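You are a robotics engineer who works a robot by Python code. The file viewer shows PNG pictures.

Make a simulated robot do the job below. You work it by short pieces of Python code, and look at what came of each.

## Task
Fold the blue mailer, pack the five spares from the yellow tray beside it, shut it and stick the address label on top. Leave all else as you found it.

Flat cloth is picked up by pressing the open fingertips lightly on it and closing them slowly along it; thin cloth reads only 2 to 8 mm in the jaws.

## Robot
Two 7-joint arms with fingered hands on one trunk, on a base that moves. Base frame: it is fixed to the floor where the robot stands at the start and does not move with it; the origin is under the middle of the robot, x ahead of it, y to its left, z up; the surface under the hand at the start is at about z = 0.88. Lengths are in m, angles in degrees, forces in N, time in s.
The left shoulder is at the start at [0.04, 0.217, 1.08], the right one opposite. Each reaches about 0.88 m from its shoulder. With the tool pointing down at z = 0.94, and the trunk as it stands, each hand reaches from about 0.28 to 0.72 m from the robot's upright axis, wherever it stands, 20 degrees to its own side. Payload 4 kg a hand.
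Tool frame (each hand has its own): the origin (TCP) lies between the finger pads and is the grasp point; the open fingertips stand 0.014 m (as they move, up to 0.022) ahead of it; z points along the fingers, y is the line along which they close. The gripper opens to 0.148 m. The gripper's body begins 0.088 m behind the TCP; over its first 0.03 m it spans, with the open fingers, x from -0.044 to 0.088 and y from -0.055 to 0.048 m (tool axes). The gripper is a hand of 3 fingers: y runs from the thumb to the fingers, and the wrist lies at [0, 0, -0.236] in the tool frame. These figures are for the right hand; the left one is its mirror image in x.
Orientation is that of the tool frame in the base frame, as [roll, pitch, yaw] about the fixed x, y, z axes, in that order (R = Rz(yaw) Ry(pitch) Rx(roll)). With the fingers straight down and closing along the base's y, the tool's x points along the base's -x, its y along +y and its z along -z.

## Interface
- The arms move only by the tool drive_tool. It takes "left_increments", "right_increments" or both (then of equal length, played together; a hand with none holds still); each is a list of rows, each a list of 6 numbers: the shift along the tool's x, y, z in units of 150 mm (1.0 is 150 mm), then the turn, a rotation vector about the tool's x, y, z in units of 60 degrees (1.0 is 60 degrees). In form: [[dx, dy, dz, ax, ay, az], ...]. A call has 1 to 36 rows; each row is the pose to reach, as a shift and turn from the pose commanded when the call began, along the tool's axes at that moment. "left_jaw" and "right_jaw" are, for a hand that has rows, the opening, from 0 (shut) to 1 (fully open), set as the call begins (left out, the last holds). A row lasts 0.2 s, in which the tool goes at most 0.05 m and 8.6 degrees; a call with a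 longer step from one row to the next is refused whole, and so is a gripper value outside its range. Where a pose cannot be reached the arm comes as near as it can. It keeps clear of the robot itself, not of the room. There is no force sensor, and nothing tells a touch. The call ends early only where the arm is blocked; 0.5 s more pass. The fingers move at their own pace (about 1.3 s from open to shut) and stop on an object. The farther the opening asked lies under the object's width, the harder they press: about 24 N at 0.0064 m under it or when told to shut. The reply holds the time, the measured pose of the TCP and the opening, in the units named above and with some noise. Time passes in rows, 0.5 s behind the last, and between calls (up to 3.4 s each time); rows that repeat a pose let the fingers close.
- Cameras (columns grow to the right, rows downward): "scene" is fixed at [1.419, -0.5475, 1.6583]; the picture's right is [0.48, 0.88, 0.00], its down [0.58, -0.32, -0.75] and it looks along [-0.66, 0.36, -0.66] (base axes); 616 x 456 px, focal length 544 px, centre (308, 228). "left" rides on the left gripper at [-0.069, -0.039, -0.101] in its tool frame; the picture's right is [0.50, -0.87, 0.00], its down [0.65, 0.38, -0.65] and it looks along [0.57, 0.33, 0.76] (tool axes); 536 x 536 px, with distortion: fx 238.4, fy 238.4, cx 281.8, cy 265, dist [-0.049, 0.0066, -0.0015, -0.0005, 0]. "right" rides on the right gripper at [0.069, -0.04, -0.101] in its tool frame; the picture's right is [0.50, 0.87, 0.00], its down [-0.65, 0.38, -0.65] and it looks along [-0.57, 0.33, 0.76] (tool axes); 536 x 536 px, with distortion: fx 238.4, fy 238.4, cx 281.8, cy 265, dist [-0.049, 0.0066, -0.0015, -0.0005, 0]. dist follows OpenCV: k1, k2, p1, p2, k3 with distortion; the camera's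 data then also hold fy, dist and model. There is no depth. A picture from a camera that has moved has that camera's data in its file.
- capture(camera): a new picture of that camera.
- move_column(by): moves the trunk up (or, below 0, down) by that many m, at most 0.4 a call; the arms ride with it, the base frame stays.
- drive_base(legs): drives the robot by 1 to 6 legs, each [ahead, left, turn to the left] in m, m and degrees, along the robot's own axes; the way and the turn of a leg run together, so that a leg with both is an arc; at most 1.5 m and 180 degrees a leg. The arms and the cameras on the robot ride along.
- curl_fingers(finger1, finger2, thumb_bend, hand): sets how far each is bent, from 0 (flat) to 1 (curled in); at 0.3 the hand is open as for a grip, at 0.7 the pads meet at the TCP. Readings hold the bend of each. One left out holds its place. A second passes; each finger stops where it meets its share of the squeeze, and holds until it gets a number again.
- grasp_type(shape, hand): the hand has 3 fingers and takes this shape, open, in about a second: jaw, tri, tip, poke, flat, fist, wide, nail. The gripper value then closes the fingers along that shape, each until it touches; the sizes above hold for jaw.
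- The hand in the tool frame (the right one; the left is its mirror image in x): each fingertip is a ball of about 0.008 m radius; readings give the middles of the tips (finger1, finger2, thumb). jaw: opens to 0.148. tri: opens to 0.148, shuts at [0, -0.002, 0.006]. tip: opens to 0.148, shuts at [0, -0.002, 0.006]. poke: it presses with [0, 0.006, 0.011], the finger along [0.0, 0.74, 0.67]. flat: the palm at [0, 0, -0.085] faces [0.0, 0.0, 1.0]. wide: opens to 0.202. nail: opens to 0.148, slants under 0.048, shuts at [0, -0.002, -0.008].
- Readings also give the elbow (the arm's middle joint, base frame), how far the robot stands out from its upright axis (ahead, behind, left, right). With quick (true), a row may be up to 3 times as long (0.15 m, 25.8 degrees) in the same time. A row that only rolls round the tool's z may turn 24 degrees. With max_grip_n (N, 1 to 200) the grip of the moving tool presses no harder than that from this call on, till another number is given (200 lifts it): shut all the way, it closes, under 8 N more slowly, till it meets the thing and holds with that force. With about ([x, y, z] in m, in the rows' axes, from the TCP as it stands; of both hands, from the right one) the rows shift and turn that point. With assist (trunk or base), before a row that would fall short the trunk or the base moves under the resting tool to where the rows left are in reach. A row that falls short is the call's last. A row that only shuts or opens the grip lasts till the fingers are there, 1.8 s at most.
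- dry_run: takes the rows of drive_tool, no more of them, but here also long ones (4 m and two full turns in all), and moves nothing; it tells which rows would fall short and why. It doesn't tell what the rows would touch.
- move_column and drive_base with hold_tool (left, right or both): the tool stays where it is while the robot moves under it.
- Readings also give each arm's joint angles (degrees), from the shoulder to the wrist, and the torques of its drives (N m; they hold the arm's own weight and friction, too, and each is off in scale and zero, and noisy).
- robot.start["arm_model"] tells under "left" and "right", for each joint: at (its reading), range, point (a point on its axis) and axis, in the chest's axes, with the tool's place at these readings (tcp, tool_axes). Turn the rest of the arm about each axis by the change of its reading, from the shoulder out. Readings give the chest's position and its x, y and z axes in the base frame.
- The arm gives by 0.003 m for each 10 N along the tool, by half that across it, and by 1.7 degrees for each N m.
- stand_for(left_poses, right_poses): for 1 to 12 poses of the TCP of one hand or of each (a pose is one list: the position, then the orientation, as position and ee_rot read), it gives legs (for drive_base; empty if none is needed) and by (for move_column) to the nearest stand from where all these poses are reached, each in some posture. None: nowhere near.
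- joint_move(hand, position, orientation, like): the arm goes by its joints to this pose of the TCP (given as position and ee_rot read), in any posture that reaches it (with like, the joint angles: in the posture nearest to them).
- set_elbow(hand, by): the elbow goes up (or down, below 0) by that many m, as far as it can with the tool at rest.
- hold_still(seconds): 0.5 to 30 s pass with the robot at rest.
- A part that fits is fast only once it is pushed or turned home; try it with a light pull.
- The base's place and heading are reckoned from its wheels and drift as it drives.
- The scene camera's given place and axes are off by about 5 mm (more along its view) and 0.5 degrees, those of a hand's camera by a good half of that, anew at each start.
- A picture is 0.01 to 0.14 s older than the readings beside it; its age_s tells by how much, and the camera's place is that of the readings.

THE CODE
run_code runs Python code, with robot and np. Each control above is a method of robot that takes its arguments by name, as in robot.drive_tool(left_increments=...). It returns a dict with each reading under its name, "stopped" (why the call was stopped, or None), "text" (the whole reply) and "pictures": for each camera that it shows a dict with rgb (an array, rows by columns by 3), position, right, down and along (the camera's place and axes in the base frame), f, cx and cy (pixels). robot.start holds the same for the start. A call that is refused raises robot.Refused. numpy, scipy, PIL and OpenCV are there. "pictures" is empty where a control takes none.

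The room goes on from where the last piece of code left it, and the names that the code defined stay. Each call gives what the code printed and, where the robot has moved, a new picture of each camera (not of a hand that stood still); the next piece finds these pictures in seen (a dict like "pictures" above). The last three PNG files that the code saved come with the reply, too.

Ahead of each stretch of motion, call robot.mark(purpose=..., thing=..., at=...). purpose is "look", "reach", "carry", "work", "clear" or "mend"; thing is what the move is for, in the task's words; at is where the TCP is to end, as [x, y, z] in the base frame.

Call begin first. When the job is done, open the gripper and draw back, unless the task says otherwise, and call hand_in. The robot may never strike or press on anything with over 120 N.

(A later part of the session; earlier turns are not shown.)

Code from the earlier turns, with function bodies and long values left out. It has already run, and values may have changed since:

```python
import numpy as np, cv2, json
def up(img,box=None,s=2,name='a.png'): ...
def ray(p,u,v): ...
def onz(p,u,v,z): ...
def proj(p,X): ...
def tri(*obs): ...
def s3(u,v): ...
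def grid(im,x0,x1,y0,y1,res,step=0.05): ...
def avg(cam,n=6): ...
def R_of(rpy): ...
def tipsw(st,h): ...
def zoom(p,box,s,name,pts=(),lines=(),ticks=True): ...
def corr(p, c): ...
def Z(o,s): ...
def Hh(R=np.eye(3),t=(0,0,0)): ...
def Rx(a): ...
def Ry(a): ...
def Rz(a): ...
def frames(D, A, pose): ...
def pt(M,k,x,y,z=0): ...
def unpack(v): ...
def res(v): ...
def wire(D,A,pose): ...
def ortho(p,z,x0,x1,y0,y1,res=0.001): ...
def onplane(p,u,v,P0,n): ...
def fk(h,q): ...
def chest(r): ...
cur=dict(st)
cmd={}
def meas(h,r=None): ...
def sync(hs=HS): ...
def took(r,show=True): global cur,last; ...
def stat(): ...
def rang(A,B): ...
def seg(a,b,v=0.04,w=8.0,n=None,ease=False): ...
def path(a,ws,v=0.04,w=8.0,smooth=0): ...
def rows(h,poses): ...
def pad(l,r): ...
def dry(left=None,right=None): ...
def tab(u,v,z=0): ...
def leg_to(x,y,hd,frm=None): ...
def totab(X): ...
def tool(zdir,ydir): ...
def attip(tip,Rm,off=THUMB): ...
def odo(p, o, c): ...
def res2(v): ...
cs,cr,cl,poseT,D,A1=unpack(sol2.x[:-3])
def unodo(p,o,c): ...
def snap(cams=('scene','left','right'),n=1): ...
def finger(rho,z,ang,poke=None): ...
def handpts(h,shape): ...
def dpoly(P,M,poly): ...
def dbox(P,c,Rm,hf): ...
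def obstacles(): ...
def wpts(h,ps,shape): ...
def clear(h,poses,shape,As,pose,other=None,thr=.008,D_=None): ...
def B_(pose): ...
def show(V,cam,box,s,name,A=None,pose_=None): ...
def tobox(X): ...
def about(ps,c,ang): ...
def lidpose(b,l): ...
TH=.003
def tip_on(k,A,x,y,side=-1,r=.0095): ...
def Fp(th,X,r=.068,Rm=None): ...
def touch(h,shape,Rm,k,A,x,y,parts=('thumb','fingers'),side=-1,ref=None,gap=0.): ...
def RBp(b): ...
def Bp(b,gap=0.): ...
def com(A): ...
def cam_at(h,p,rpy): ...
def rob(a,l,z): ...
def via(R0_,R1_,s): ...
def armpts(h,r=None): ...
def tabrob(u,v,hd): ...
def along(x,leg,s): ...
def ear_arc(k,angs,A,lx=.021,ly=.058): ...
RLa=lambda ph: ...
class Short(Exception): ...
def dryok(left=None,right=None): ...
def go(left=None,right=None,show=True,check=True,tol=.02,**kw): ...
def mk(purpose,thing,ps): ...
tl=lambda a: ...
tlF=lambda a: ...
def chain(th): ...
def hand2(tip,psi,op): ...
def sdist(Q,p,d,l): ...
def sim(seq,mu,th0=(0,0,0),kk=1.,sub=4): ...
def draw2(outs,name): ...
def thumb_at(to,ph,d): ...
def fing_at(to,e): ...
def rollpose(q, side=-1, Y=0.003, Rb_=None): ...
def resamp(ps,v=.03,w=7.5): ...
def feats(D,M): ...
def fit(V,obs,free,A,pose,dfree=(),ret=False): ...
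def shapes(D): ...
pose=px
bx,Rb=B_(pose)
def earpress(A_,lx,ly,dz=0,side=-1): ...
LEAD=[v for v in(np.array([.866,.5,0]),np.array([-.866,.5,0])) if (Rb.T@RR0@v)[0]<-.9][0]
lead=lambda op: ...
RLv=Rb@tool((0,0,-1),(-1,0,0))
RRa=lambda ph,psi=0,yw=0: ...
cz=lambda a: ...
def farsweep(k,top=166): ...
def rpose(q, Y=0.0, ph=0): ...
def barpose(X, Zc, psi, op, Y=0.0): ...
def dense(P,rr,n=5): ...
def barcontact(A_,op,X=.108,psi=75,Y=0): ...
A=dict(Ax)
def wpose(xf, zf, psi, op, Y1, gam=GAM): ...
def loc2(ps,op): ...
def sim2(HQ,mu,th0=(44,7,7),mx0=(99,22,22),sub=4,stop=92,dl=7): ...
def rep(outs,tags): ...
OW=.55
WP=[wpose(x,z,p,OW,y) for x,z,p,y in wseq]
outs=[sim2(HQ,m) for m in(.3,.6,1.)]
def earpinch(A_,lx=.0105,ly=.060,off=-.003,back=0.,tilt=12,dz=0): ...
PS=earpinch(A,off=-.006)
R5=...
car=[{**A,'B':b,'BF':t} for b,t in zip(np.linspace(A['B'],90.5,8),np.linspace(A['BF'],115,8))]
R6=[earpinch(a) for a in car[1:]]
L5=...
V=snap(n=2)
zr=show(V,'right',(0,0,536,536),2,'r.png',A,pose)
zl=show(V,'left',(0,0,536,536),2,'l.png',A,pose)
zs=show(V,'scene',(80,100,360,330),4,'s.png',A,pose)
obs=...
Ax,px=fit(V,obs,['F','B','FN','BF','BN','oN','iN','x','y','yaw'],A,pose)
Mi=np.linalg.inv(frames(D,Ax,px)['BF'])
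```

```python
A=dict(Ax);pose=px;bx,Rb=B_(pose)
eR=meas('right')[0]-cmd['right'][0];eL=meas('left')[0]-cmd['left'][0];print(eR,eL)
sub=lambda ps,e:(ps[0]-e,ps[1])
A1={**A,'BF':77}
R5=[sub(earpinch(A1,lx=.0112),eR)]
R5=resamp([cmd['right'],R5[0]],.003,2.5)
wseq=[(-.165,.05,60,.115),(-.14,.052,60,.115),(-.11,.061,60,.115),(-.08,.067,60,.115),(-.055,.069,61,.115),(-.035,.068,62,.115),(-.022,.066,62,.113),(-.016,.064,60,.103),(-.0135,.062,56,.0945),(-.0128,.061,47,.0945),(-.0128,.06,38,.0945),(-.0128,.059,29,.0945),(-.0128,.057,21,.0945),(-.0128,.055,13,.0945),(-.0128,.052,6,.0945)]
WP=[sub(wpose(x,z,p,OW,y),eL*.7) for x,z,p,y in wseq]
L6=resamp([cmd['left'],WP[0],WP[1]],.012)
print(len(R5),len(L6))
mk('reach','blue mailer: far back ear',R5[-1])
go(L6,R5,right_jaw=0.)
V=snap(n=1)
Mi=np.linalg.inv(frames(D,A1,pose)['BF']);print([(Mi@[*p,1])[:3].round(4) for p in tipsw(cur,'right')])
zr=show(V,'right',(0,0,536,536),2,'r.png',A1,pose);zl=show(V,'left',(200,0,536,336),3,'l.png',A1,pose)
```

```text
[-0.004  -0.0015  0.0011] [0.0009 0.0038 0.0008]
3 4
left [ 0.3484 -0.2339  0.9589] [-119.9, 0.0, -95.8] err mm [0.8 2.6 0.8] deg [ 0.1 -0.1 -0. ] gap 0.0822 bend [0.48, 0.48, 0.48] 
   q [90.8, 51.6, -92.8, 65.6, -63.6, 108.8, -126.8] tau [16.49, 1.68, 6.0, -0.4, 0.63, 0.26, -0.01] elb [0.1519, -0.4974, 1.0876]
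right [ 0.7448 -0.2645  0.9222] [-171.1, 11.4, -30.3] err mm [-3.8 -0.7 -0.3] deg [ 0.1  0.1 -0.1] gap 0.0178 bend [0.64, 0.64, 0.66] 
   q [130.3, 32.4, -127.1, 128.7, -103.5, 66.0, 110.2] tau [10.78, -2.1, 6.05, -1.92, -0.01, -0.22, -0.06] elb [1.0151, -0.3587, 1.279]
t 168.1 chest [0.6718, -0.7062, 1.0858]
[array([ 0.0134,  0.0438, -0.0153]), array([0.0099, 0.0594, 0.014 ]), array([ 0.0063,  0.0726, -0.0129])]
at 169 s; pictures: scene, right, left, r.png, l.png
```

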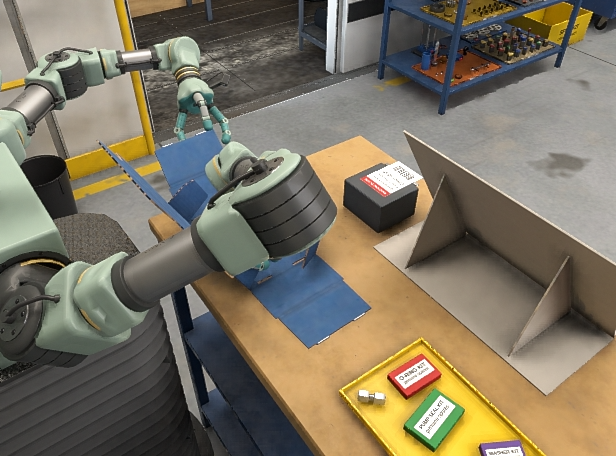

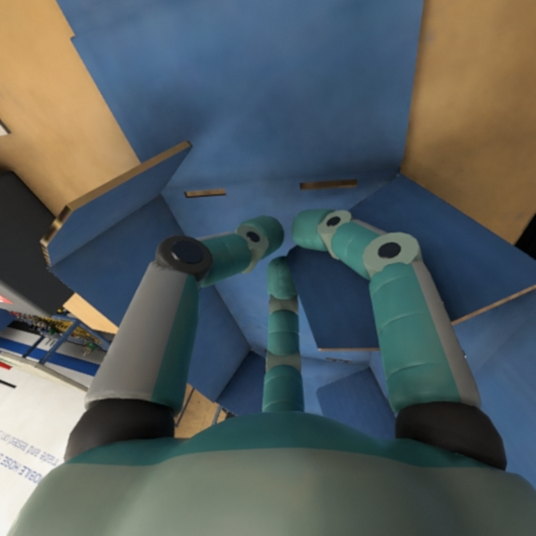

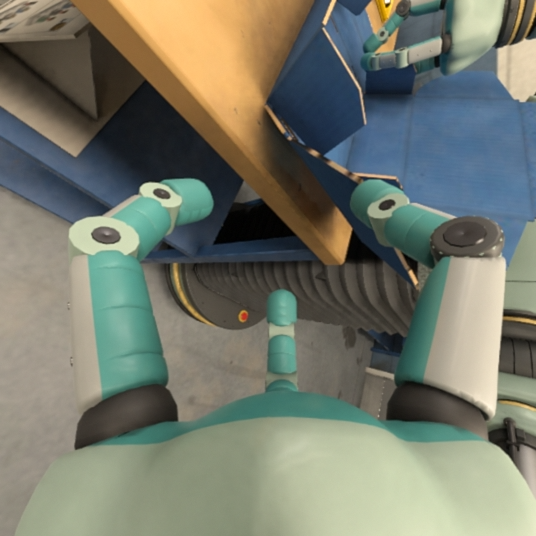

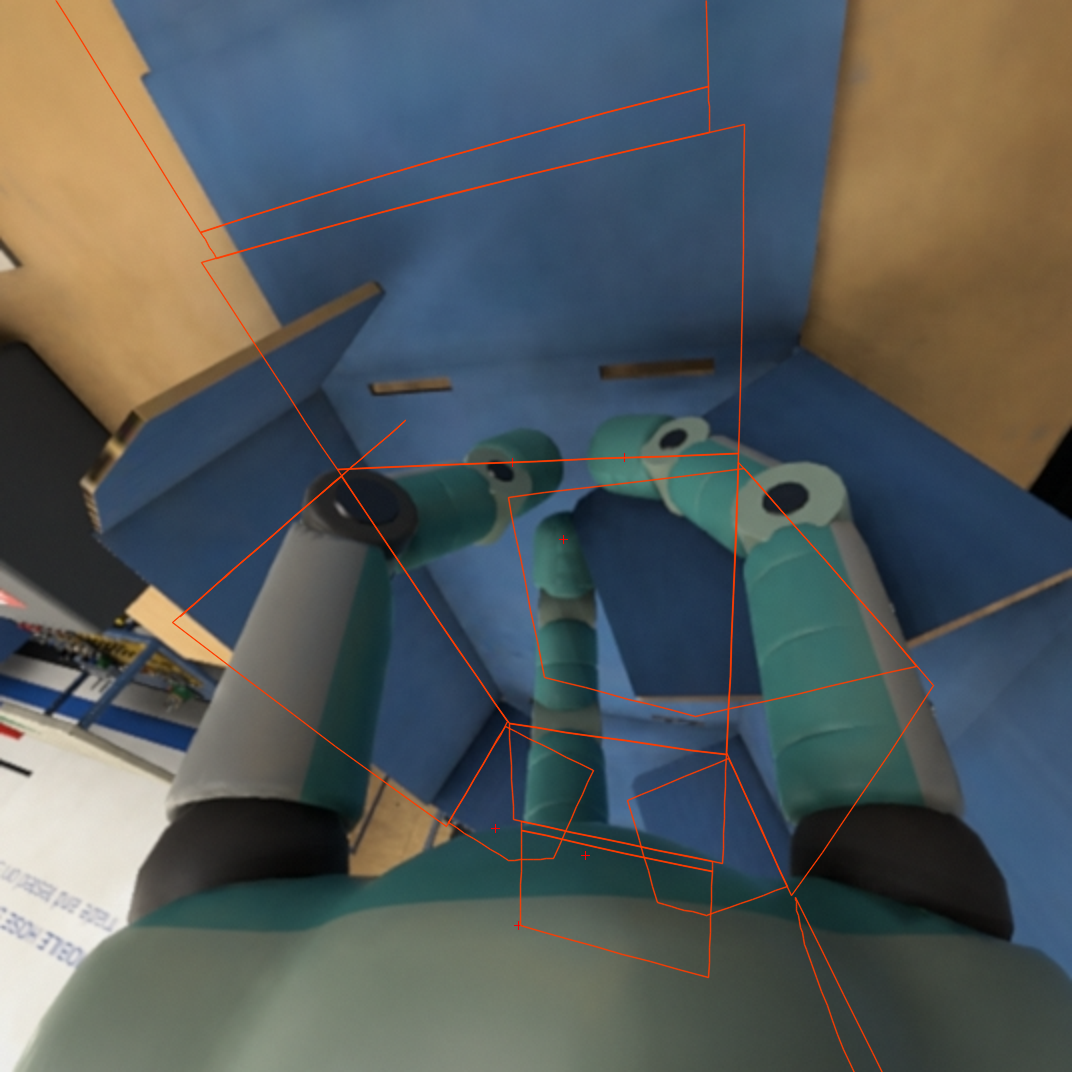

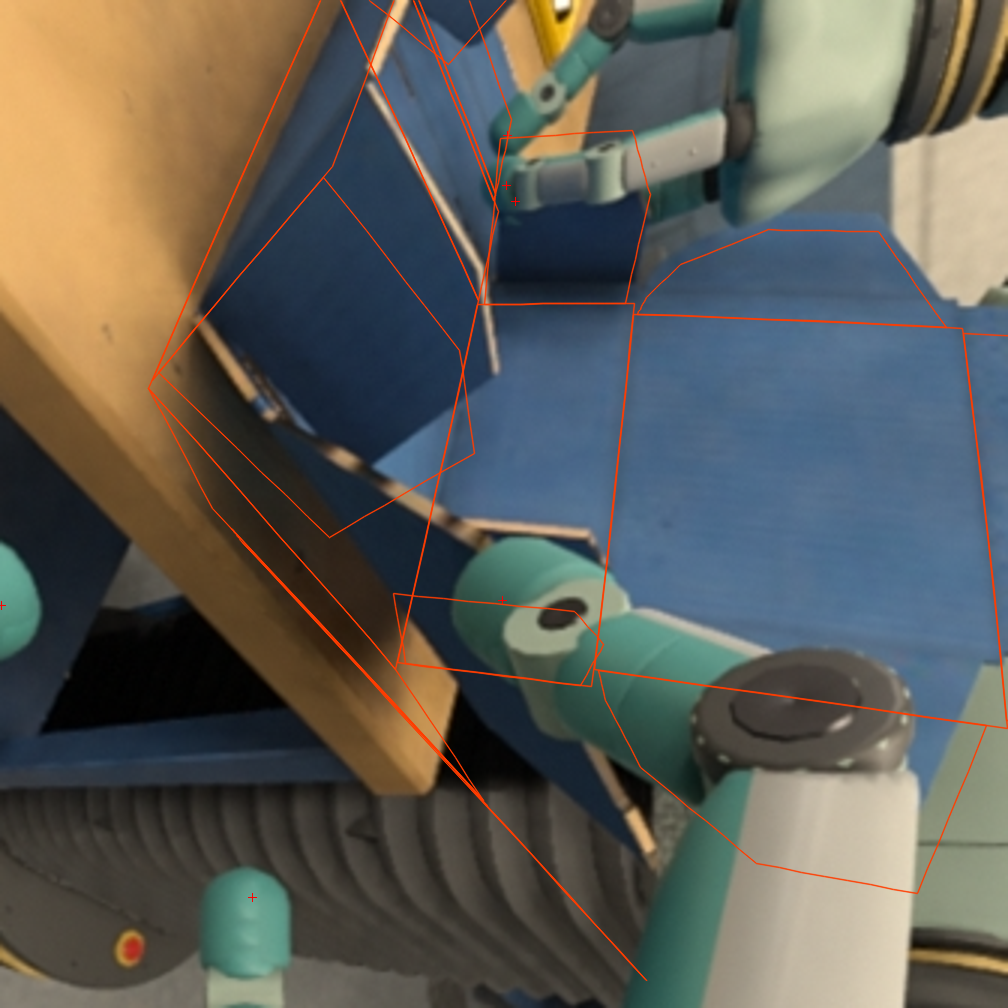

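```python
V=snap(n=3)
r=robot.capture(camera='right');print({k:r[k] for k in r if k in('right_finger_gap','right_bend','right_fingertips','time_s')})
zr=show(V,'right',(0,0,536,536),2,'r.png',None,pose);zl=show(V,'left',(200,0,536,336),3,'l.png',None,pose);zs=show(V,'scene',(90,110,390,360),4,'s.png',None,pose)
```

```text
{}
at 169 s; pictures: r.png, l.png, s.png
```

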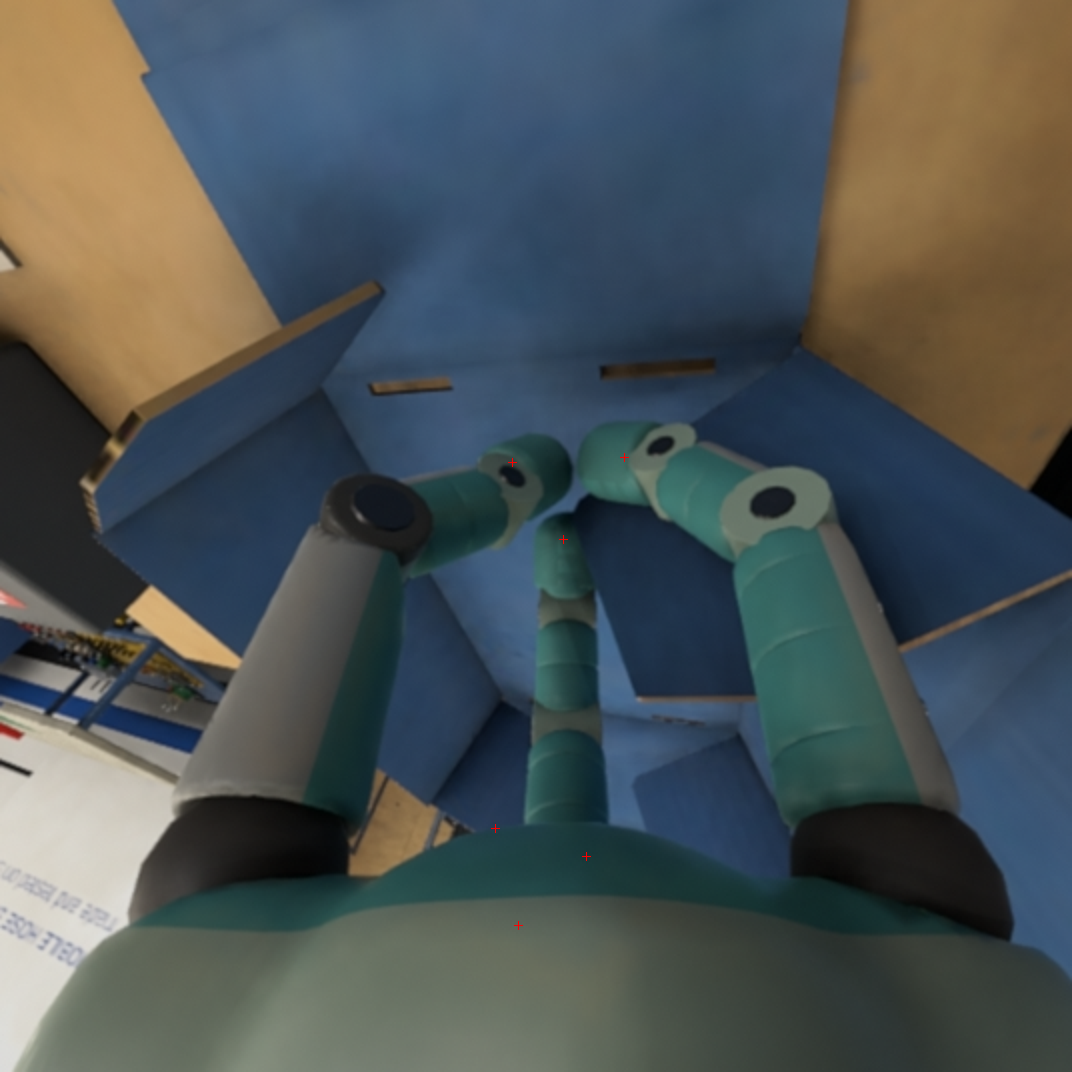

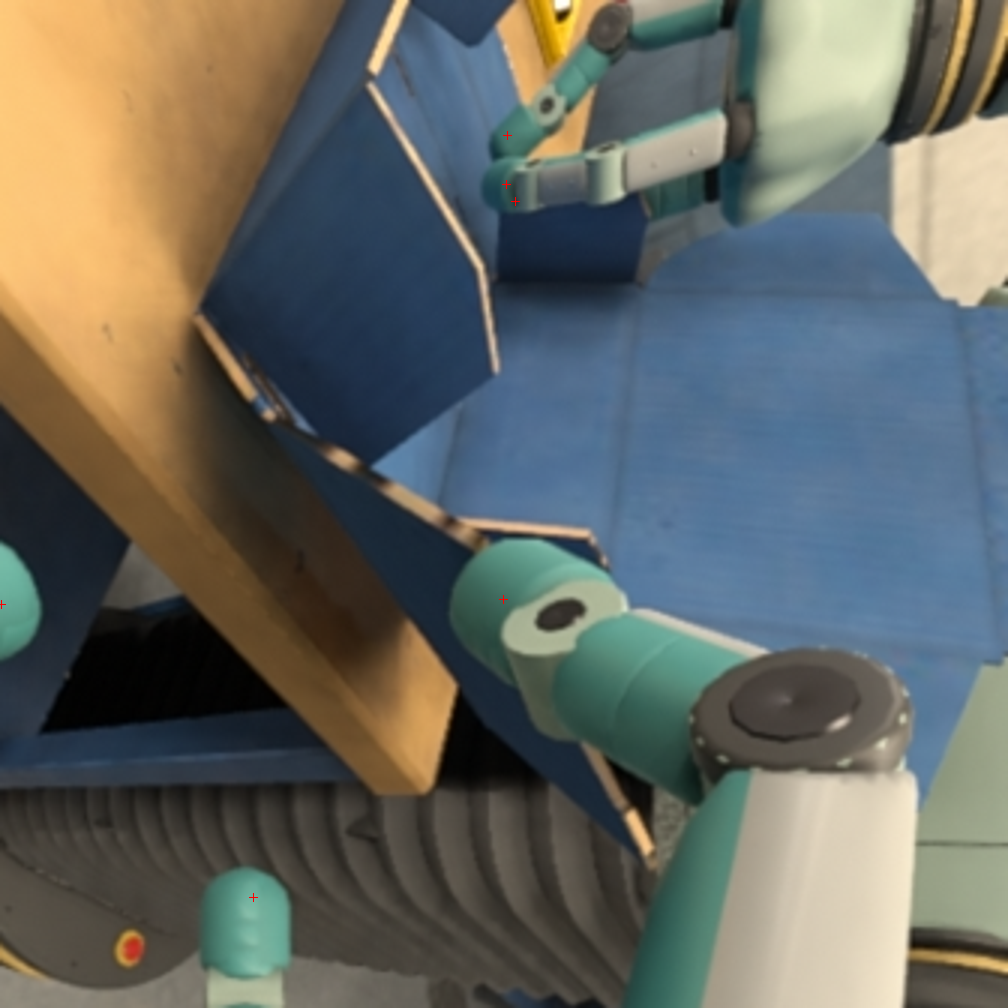

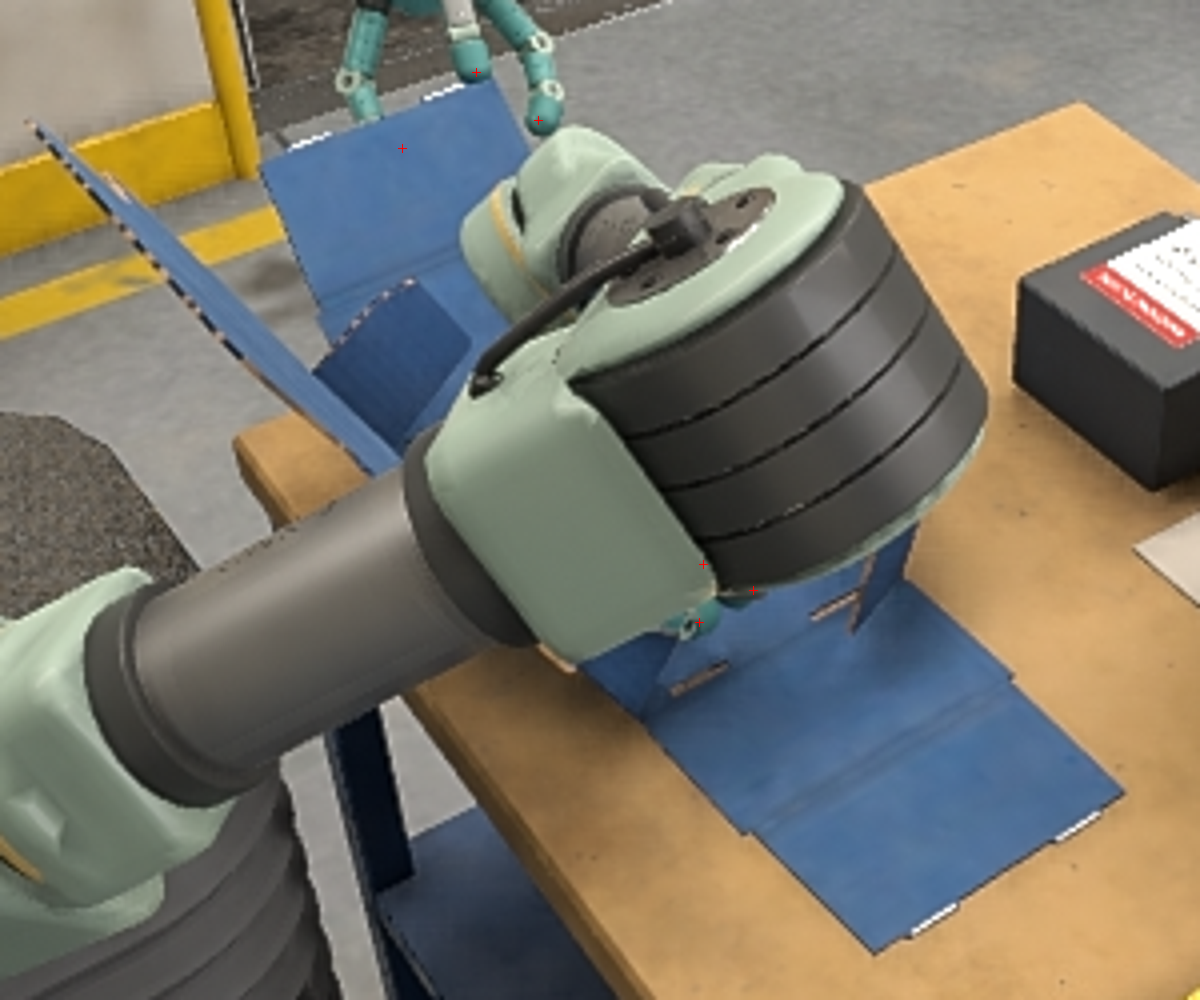

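```python
obs={'right':{'oF3':zr(142,75),'slFR':zr(658,369),'slFL':zr(411,386),'BF2o':zr(638,696),'FF1m':zr(379,287),'FF2m':zr(137,415),'FF3m':zr(88,487),'slNR':zr(676,720)},
 'scene':{'iF2':zs(875,953),'iF3':zs(1124,792),'oF2':zs(745,836),'oF3':zs(1015,676),'iN3':zs(260,163),'iN2':zs(491,73),'BN1':zs(472,345),'BN2':zs(417,282),'slFR':zs(699,679)},
 'left':{'FN4m':zl(371,86),'FN3m':zl(482,272),'FN2m':zl(496,373),'BN2m':zl(590,534),'oN1m':zl(200,317)}}
Ax,px=fit(V,obs,['F','B','FN','FF','BF','BN','oN','iN','x','y','yaw'],{**A,'BF':110},pose+[.035,0,0,0])
print(tobox(px[:3]))
show(V,'right',(0,0,536,536),2,'r.png',Ax,px)
Mi=np.linalg.inv(frames(D,Ax,px)['BF']);print([(Mi@[*p,1])[:3].round(4) for p in tipsw(cur,'right')])
```

```text
fit {'F': (73.0, 0.6), 'B': (64.3, 0.9), 'FN': (75.6, 2.1), 'FF': (62.5, 0.7), 'BF': (113.4, 2.7), 'BN': (78.2, 1.1), 'oN': (42.3, 23.6), 'iN': (-3.5, 51.7), 'x': (0.642, 0.0005), 'y': (-0.2619, 0.0004), 'yaw': (9.1, 0.1)} rms 0.72 table [0.1881 0.1475 0.8826]
[ 0.0384 -0.0116  0.    ]
[array([ 0.0069,  0.0536, -0.0098]), array([0.0038, 0.0831, 0.0055]), array([-0.0002,  0.0788, -0.0241])]
at 169 s; pictures: r.png
```

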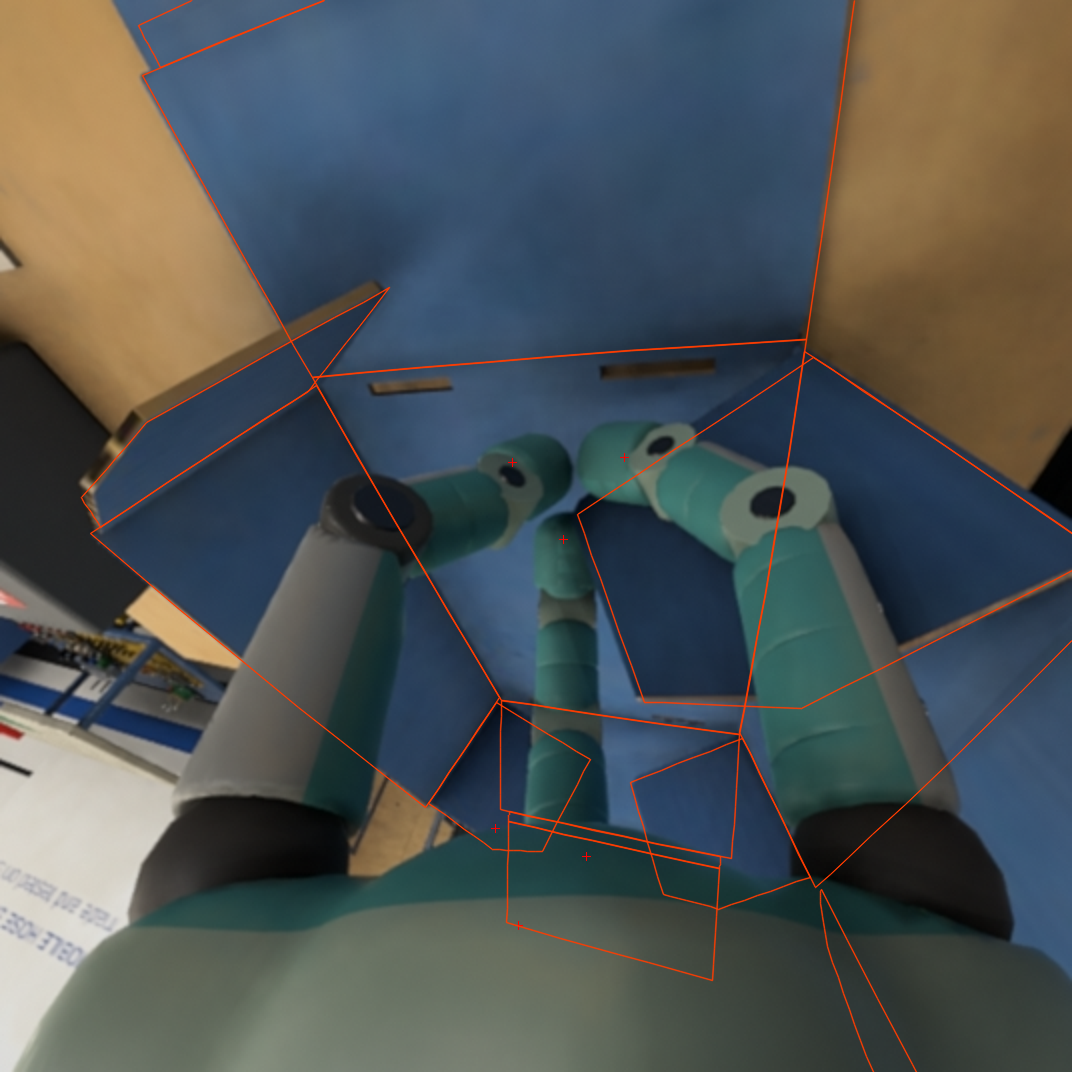

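```python
A=dict(Ax);A.update(oN=41,sN=3,iN=2);pose=px;bx,Rb=B_(pose)
eR=meas('right')[0]-cmd['right'][0]
A1={**A,'BF':103}
tgt=sub(earpinch(A1,lx=.0115,ly=.057),eR)
print(tobox(tgt[0]),tobox(cmd['right'][0]),rang(tgt[1],cmd['right'][1]))
R5=[cmd['right']]+resamp([cmd['right'],tgt],.008,7)
clear('right',R5,.3,{**A,'BF':100},pose)
mk('mend','blue mailer: far back ear gripped anew',tgt)
go(None,R5,right_jaw=.3,show=False)
go(None,[tgt],right_jaw=0.,check=False)
V=snap(n=1)
Mi=np.linalg.inv(frames(D,A1,pose)['BF']);print([(Mi@[*p,1])[:3].round(4) for p in tipsw(cur,'right')])
zr=show(V,'right',(0,0,536,536),2,'r.png',A1,pose);zl=show(V,'left',(200,0,536,336),3,'l.png',A1,pose)
```

```text
[ 0.1152 -0.0354  0.041 ] [ 0.1049 -0.0186  0.0399] 24.152185407653022
   right ('fingers', 'BF') min -9.5 mm at 0 rows 0 - 3
left [ 0.3483 -0.2339  0.9586] [-120.0, -0.1, -95.8] err mm [0.7 2.6 0.5] deg [ 0.  -0.  -0.1] gap 0.0812 bend [0.48, 0.48, 0.48] 
   q [90.8, 51.7, -92.8, 65.7, -63.6, 108.7, -126.7] tau [17.56, 0.95, 6.62, -1.34, 0.73, 0.35, -0.01] elb [0.1525, -0.5005, 1.089]
right [ 0.7588 -0.279   0.9242] [-166.0, 1.2, -8.4] err mm [-2.6 -0.2  0.6] deg [-0.1  0.4 -0. ] gap 0.031 bend [0.6, 0.65, 0.6] 
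   q [132.0, 29.6, -127.5, 131.1, -104.4, 71.1, 89.0] tau [10.62, -1.52, 5.26, -1.93, 0.01, -0.02, 0.02] elb [0.9968, -0.3623, 1.2934]
t 171.8 chest [0.6718, -0.7062, 1.0855]
[array([ 0.0171,  0.0359, -0.0184]), array([0.0122, 0.057 , 0.0122]), array([ 0.0075,  0.0777, -0.0187])]
at 172 s; pictures: scene, right, r.png, l.png
```

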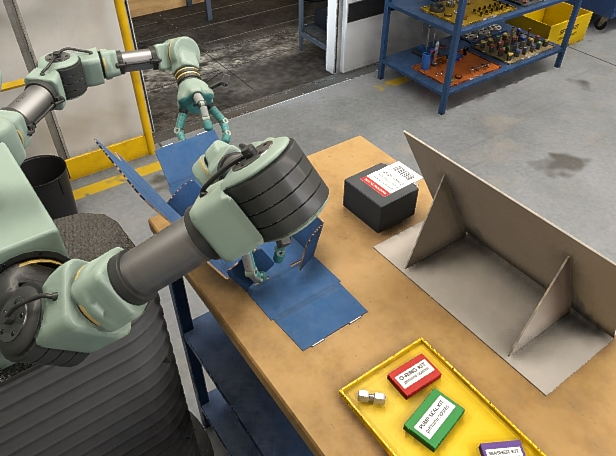

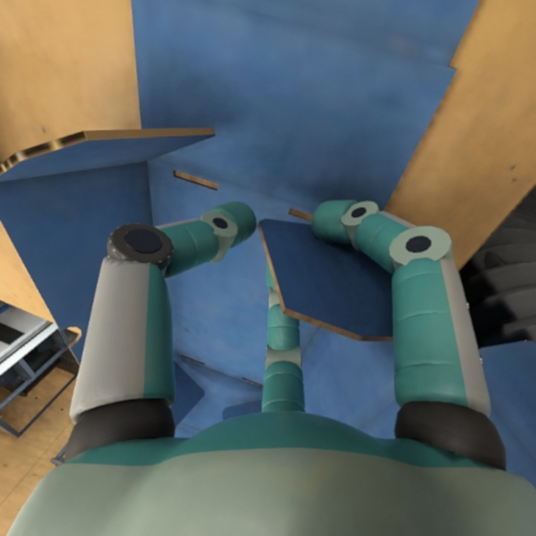

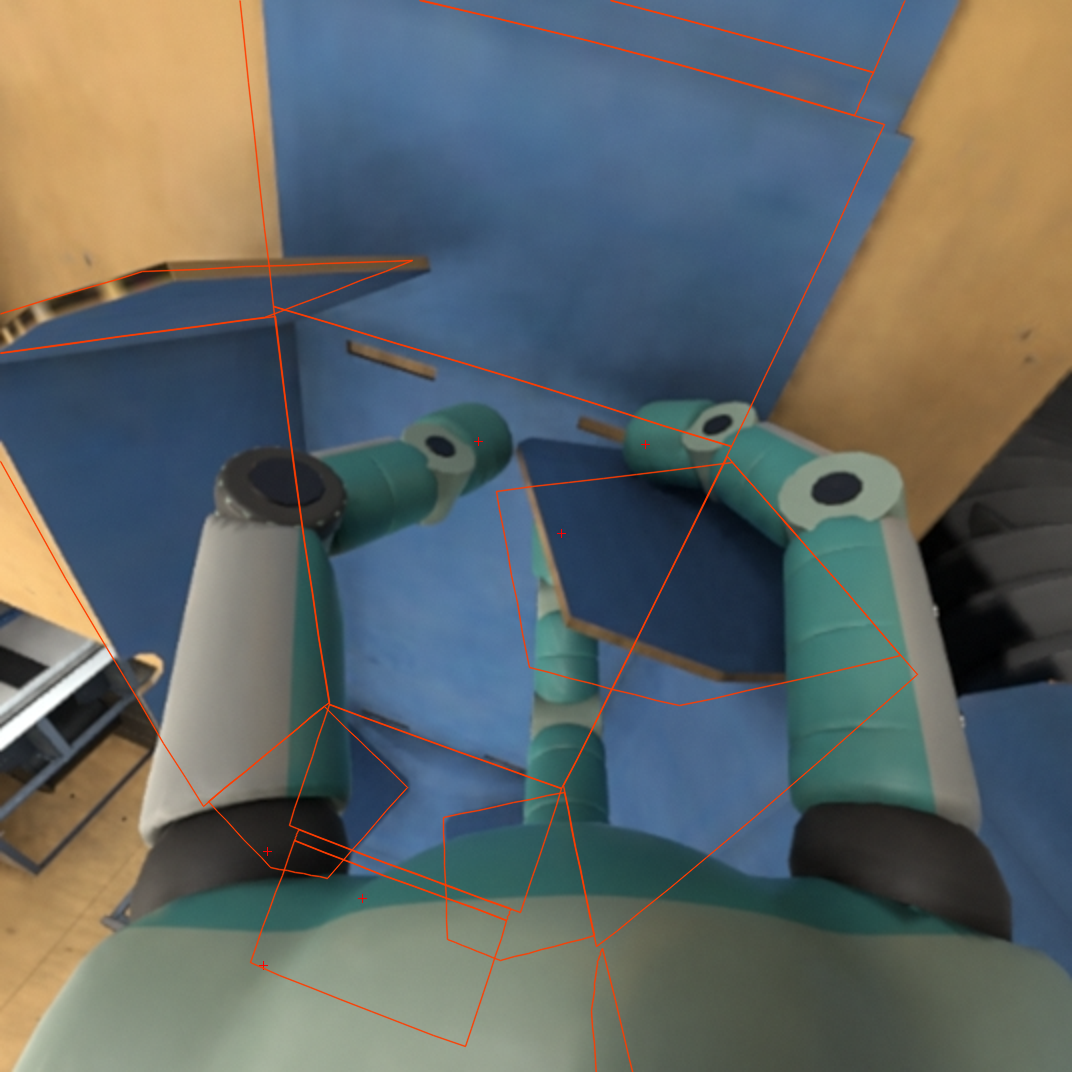

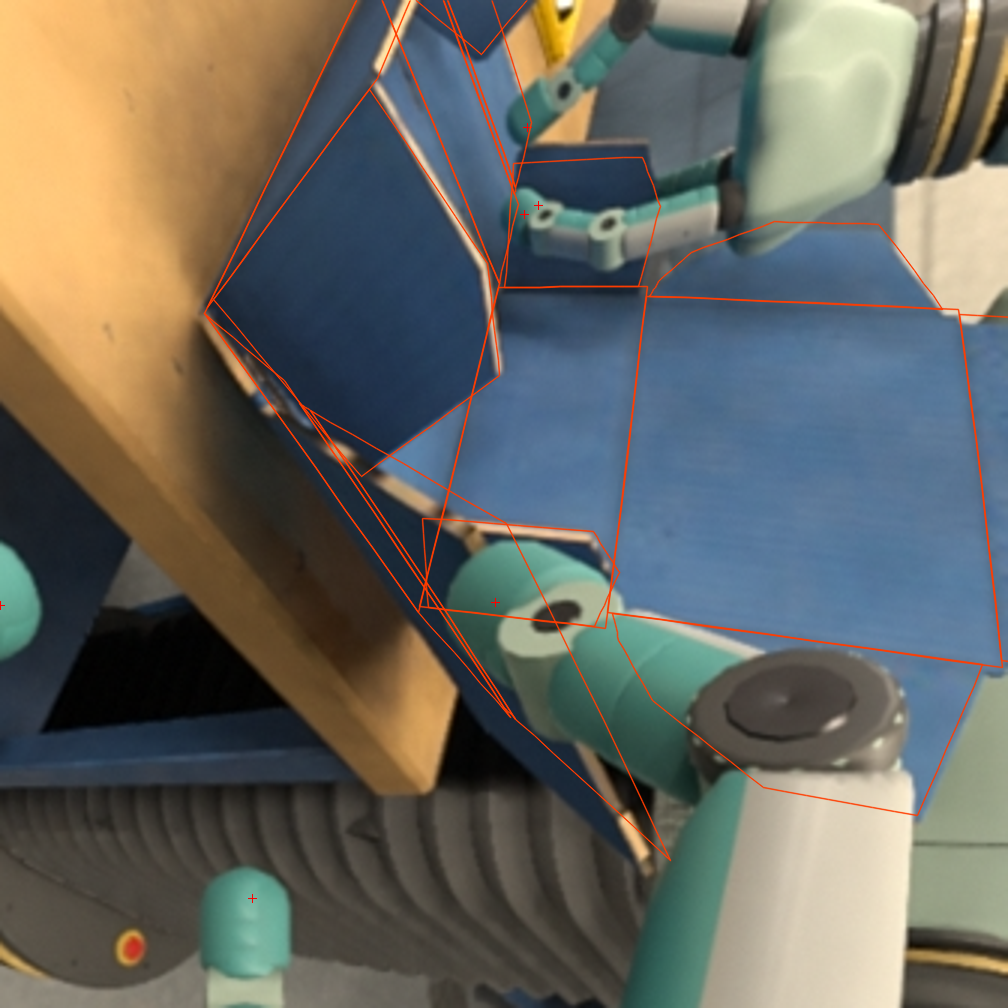

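```python
V=snap(n=3)
zr=show(V,'right',(100,100,500,400),3,'r.png',None,pose);zs=show(V,'scene',(190,200,380,360),6,'s.png',None,pose);zl=show(V,'left',(330,0,480,120),7,'l.png',None,pose)
```

```text
at 173 s; pictures: r.png, s.png, l.png
```

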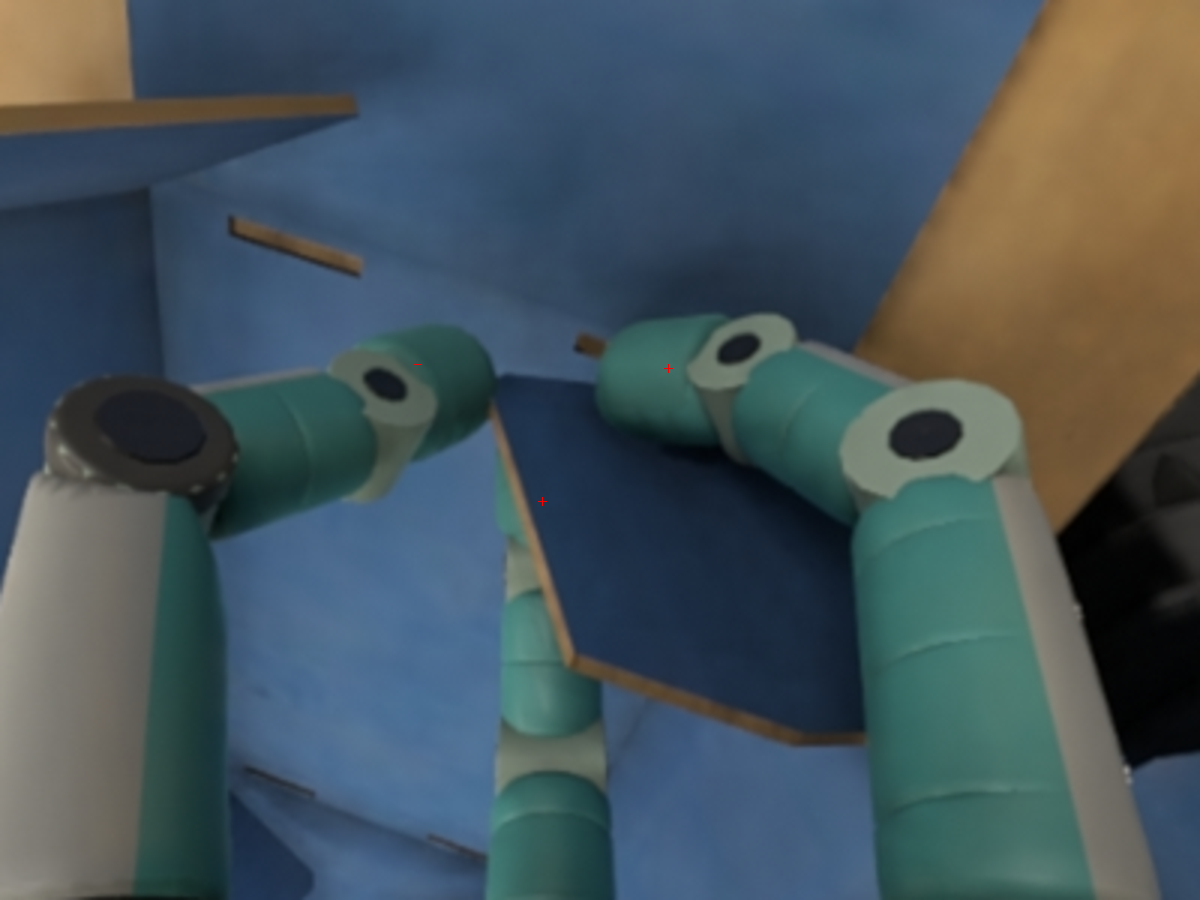

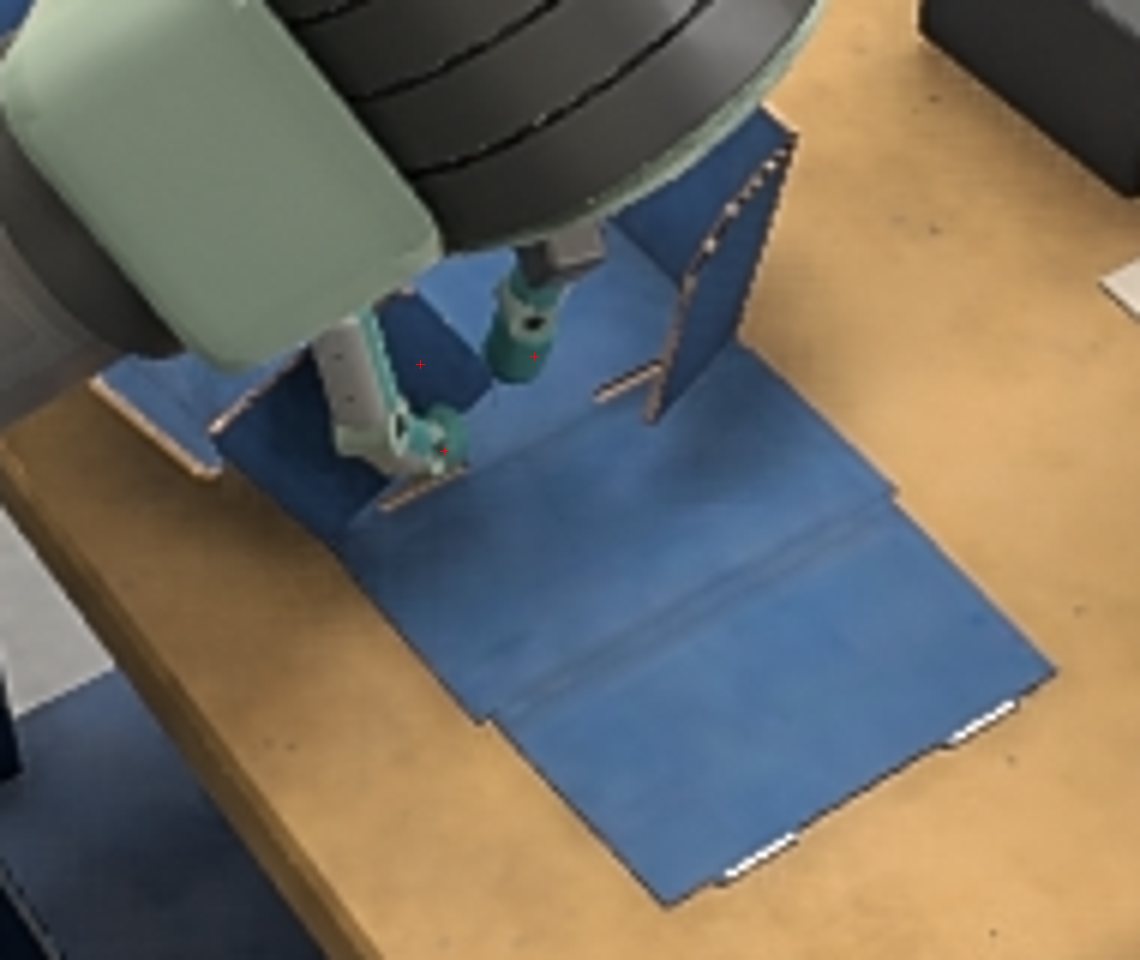

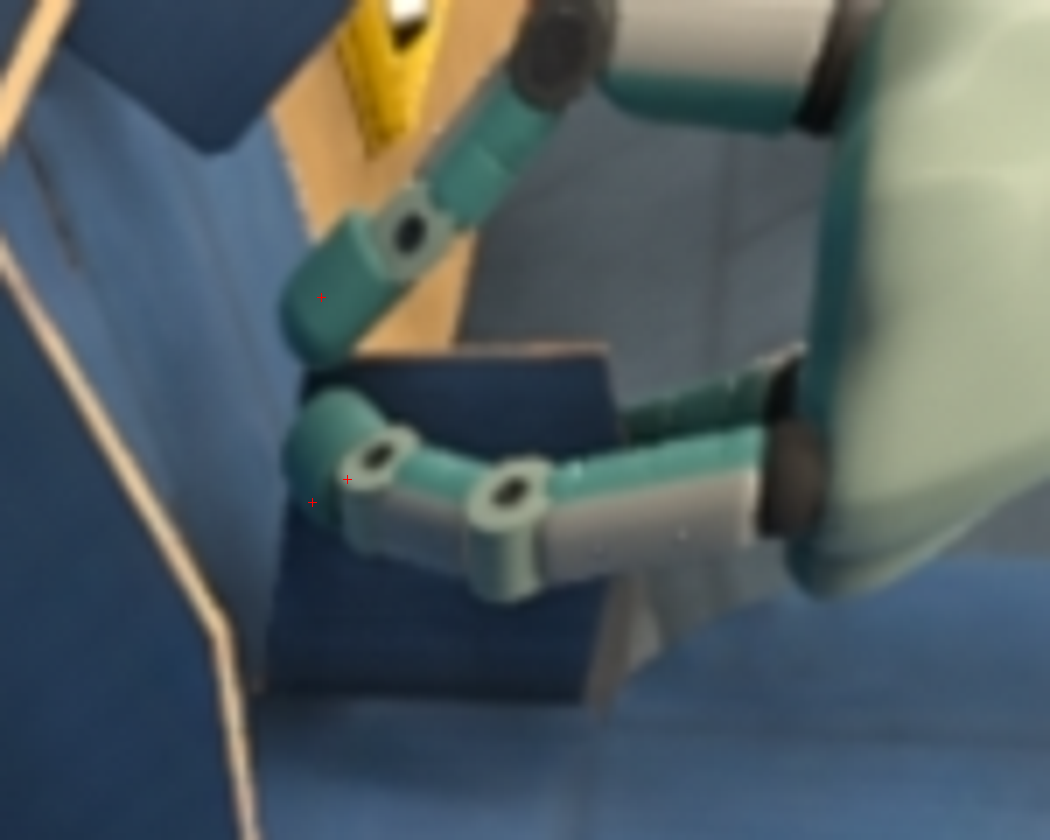

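```python
took(robot.hold_still(seconds=.5));print(cur['right_fingertips'])
V=snap(n=2)
obs={'right':{'slFL':zr(296,246),'FF1m':zr(356,105),'BF2m':zr(570,660),'BF3m':zr(797,740),'slNL':zr(280,780)},
 'scene':{'iF2':zs(667,907),'iF3':zs(1057,672),'oF2':zs(480,724),'oF3':zs(897,490),'BF4m':zs(215,432),'BF1o':zs(492,382),'FF1m':zs(651,421)},'left':{'BF2m':zl(606,350)}}
Ax,px=fit(V,obs,['F','B','FF','BF','x','y','yaw'],A1,pose)
print(tobox(px[:3]))
show(V,'right',(100,100,500,400),3,'r.png',Ax,px)
Mi=np.linalg.inv(frames(D,Ax,px)['BF']);print([(Mi@[*p,1])[:3].round(4) for p in tipsw(cur,'right')])
```

```text
left [ 0.3479 -0.2339  0.9594] [-119.8, 0.0, -95.7] err mm [0.3 2.6 1.3] deg [ 0.2 -0.1 -0.1] gap 0.0824 bend [0.48, 0.48, 0.48] 
   q [90.8, 51.7, -92.7, 65.5, -63.6, 108.8, -126.8] tau [16.58, 0.34, 5.58, -0.67, 0.47, 0.35, 0.06] elb [0.1525, -0.5005, 1.089]
right [ 0.7588 -0.2793  0.924 ] [-166.2, 1.2, -8.1] err mm [-2.6 -0.5  0.4] deg [-0.3  0.4 -0.3] gap 0.0204 bend [0.66, 0.75, 0.63] 
   q [132.0, 29.6, -127.5, 131.1, -104.5, 71.1, 88.9] tau [10.84, -1.02, 6.04, -2.27, -0.18, -0.76, 0.15] elb [0.9968, -0.3623, 1.2934]
t 173.4 chest [0.672, -0.7063, 1.0856]
[[0.0167, 0.0056, 0.0023], [0.0031, -0.0016, 0.0012], [-0.0006, -0.0145, 0.002]]
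fit {'F': (70.9, 1.6), 'B': (64.7, 0.7), 'FF': (62.4, 1.0), 'BF': (90.6, 1.5), 'x': (0.6418, 0.0009), 'y': (-0.2688, 0.0013), 'yaw': (7.7, 0.3)} rms 0.97 table [0.1871 0.1408 0.8826]
[-0.0013 -0.0067  0.    ]
[array([ 0.0148,  0.0563, -0.0096]), array([0.0132, 0.0669, 0.0015]), array([0.0097, 0.0799, 0.0014])]
at 174 s; pictures: scene, right, r.png
```

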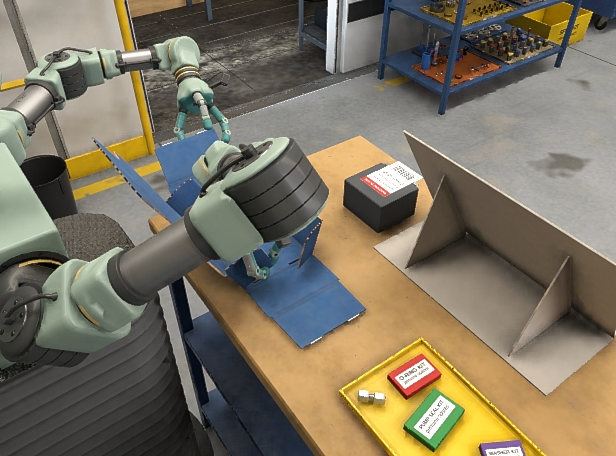

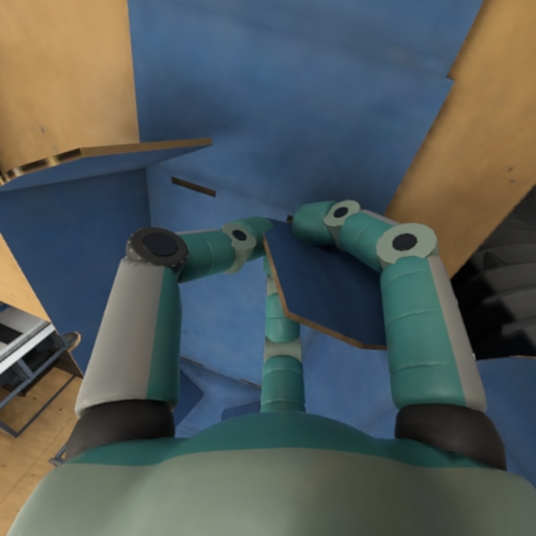

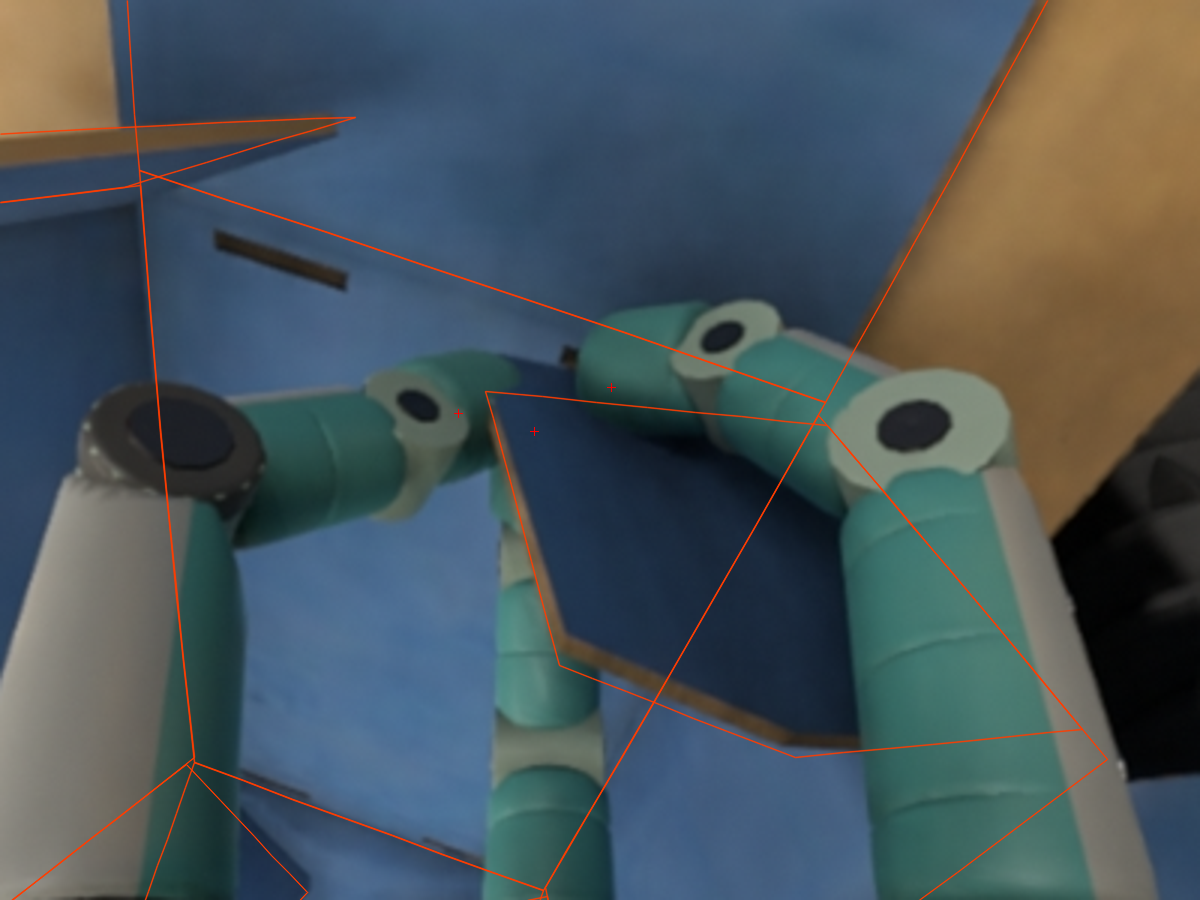

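```python
V=snap(n=3)
zr=show(V,'right',(100,100,500,400),3,'r.png',None,pose);zs=show(V,'scene',(190,200,380,360),6,'s.png',None,pose);zl=show(V,'left',(200,0,536,336),3,'l.png',None,pose)
```

```text
at 174 s; pictures: r.png, s.png, l.png
```

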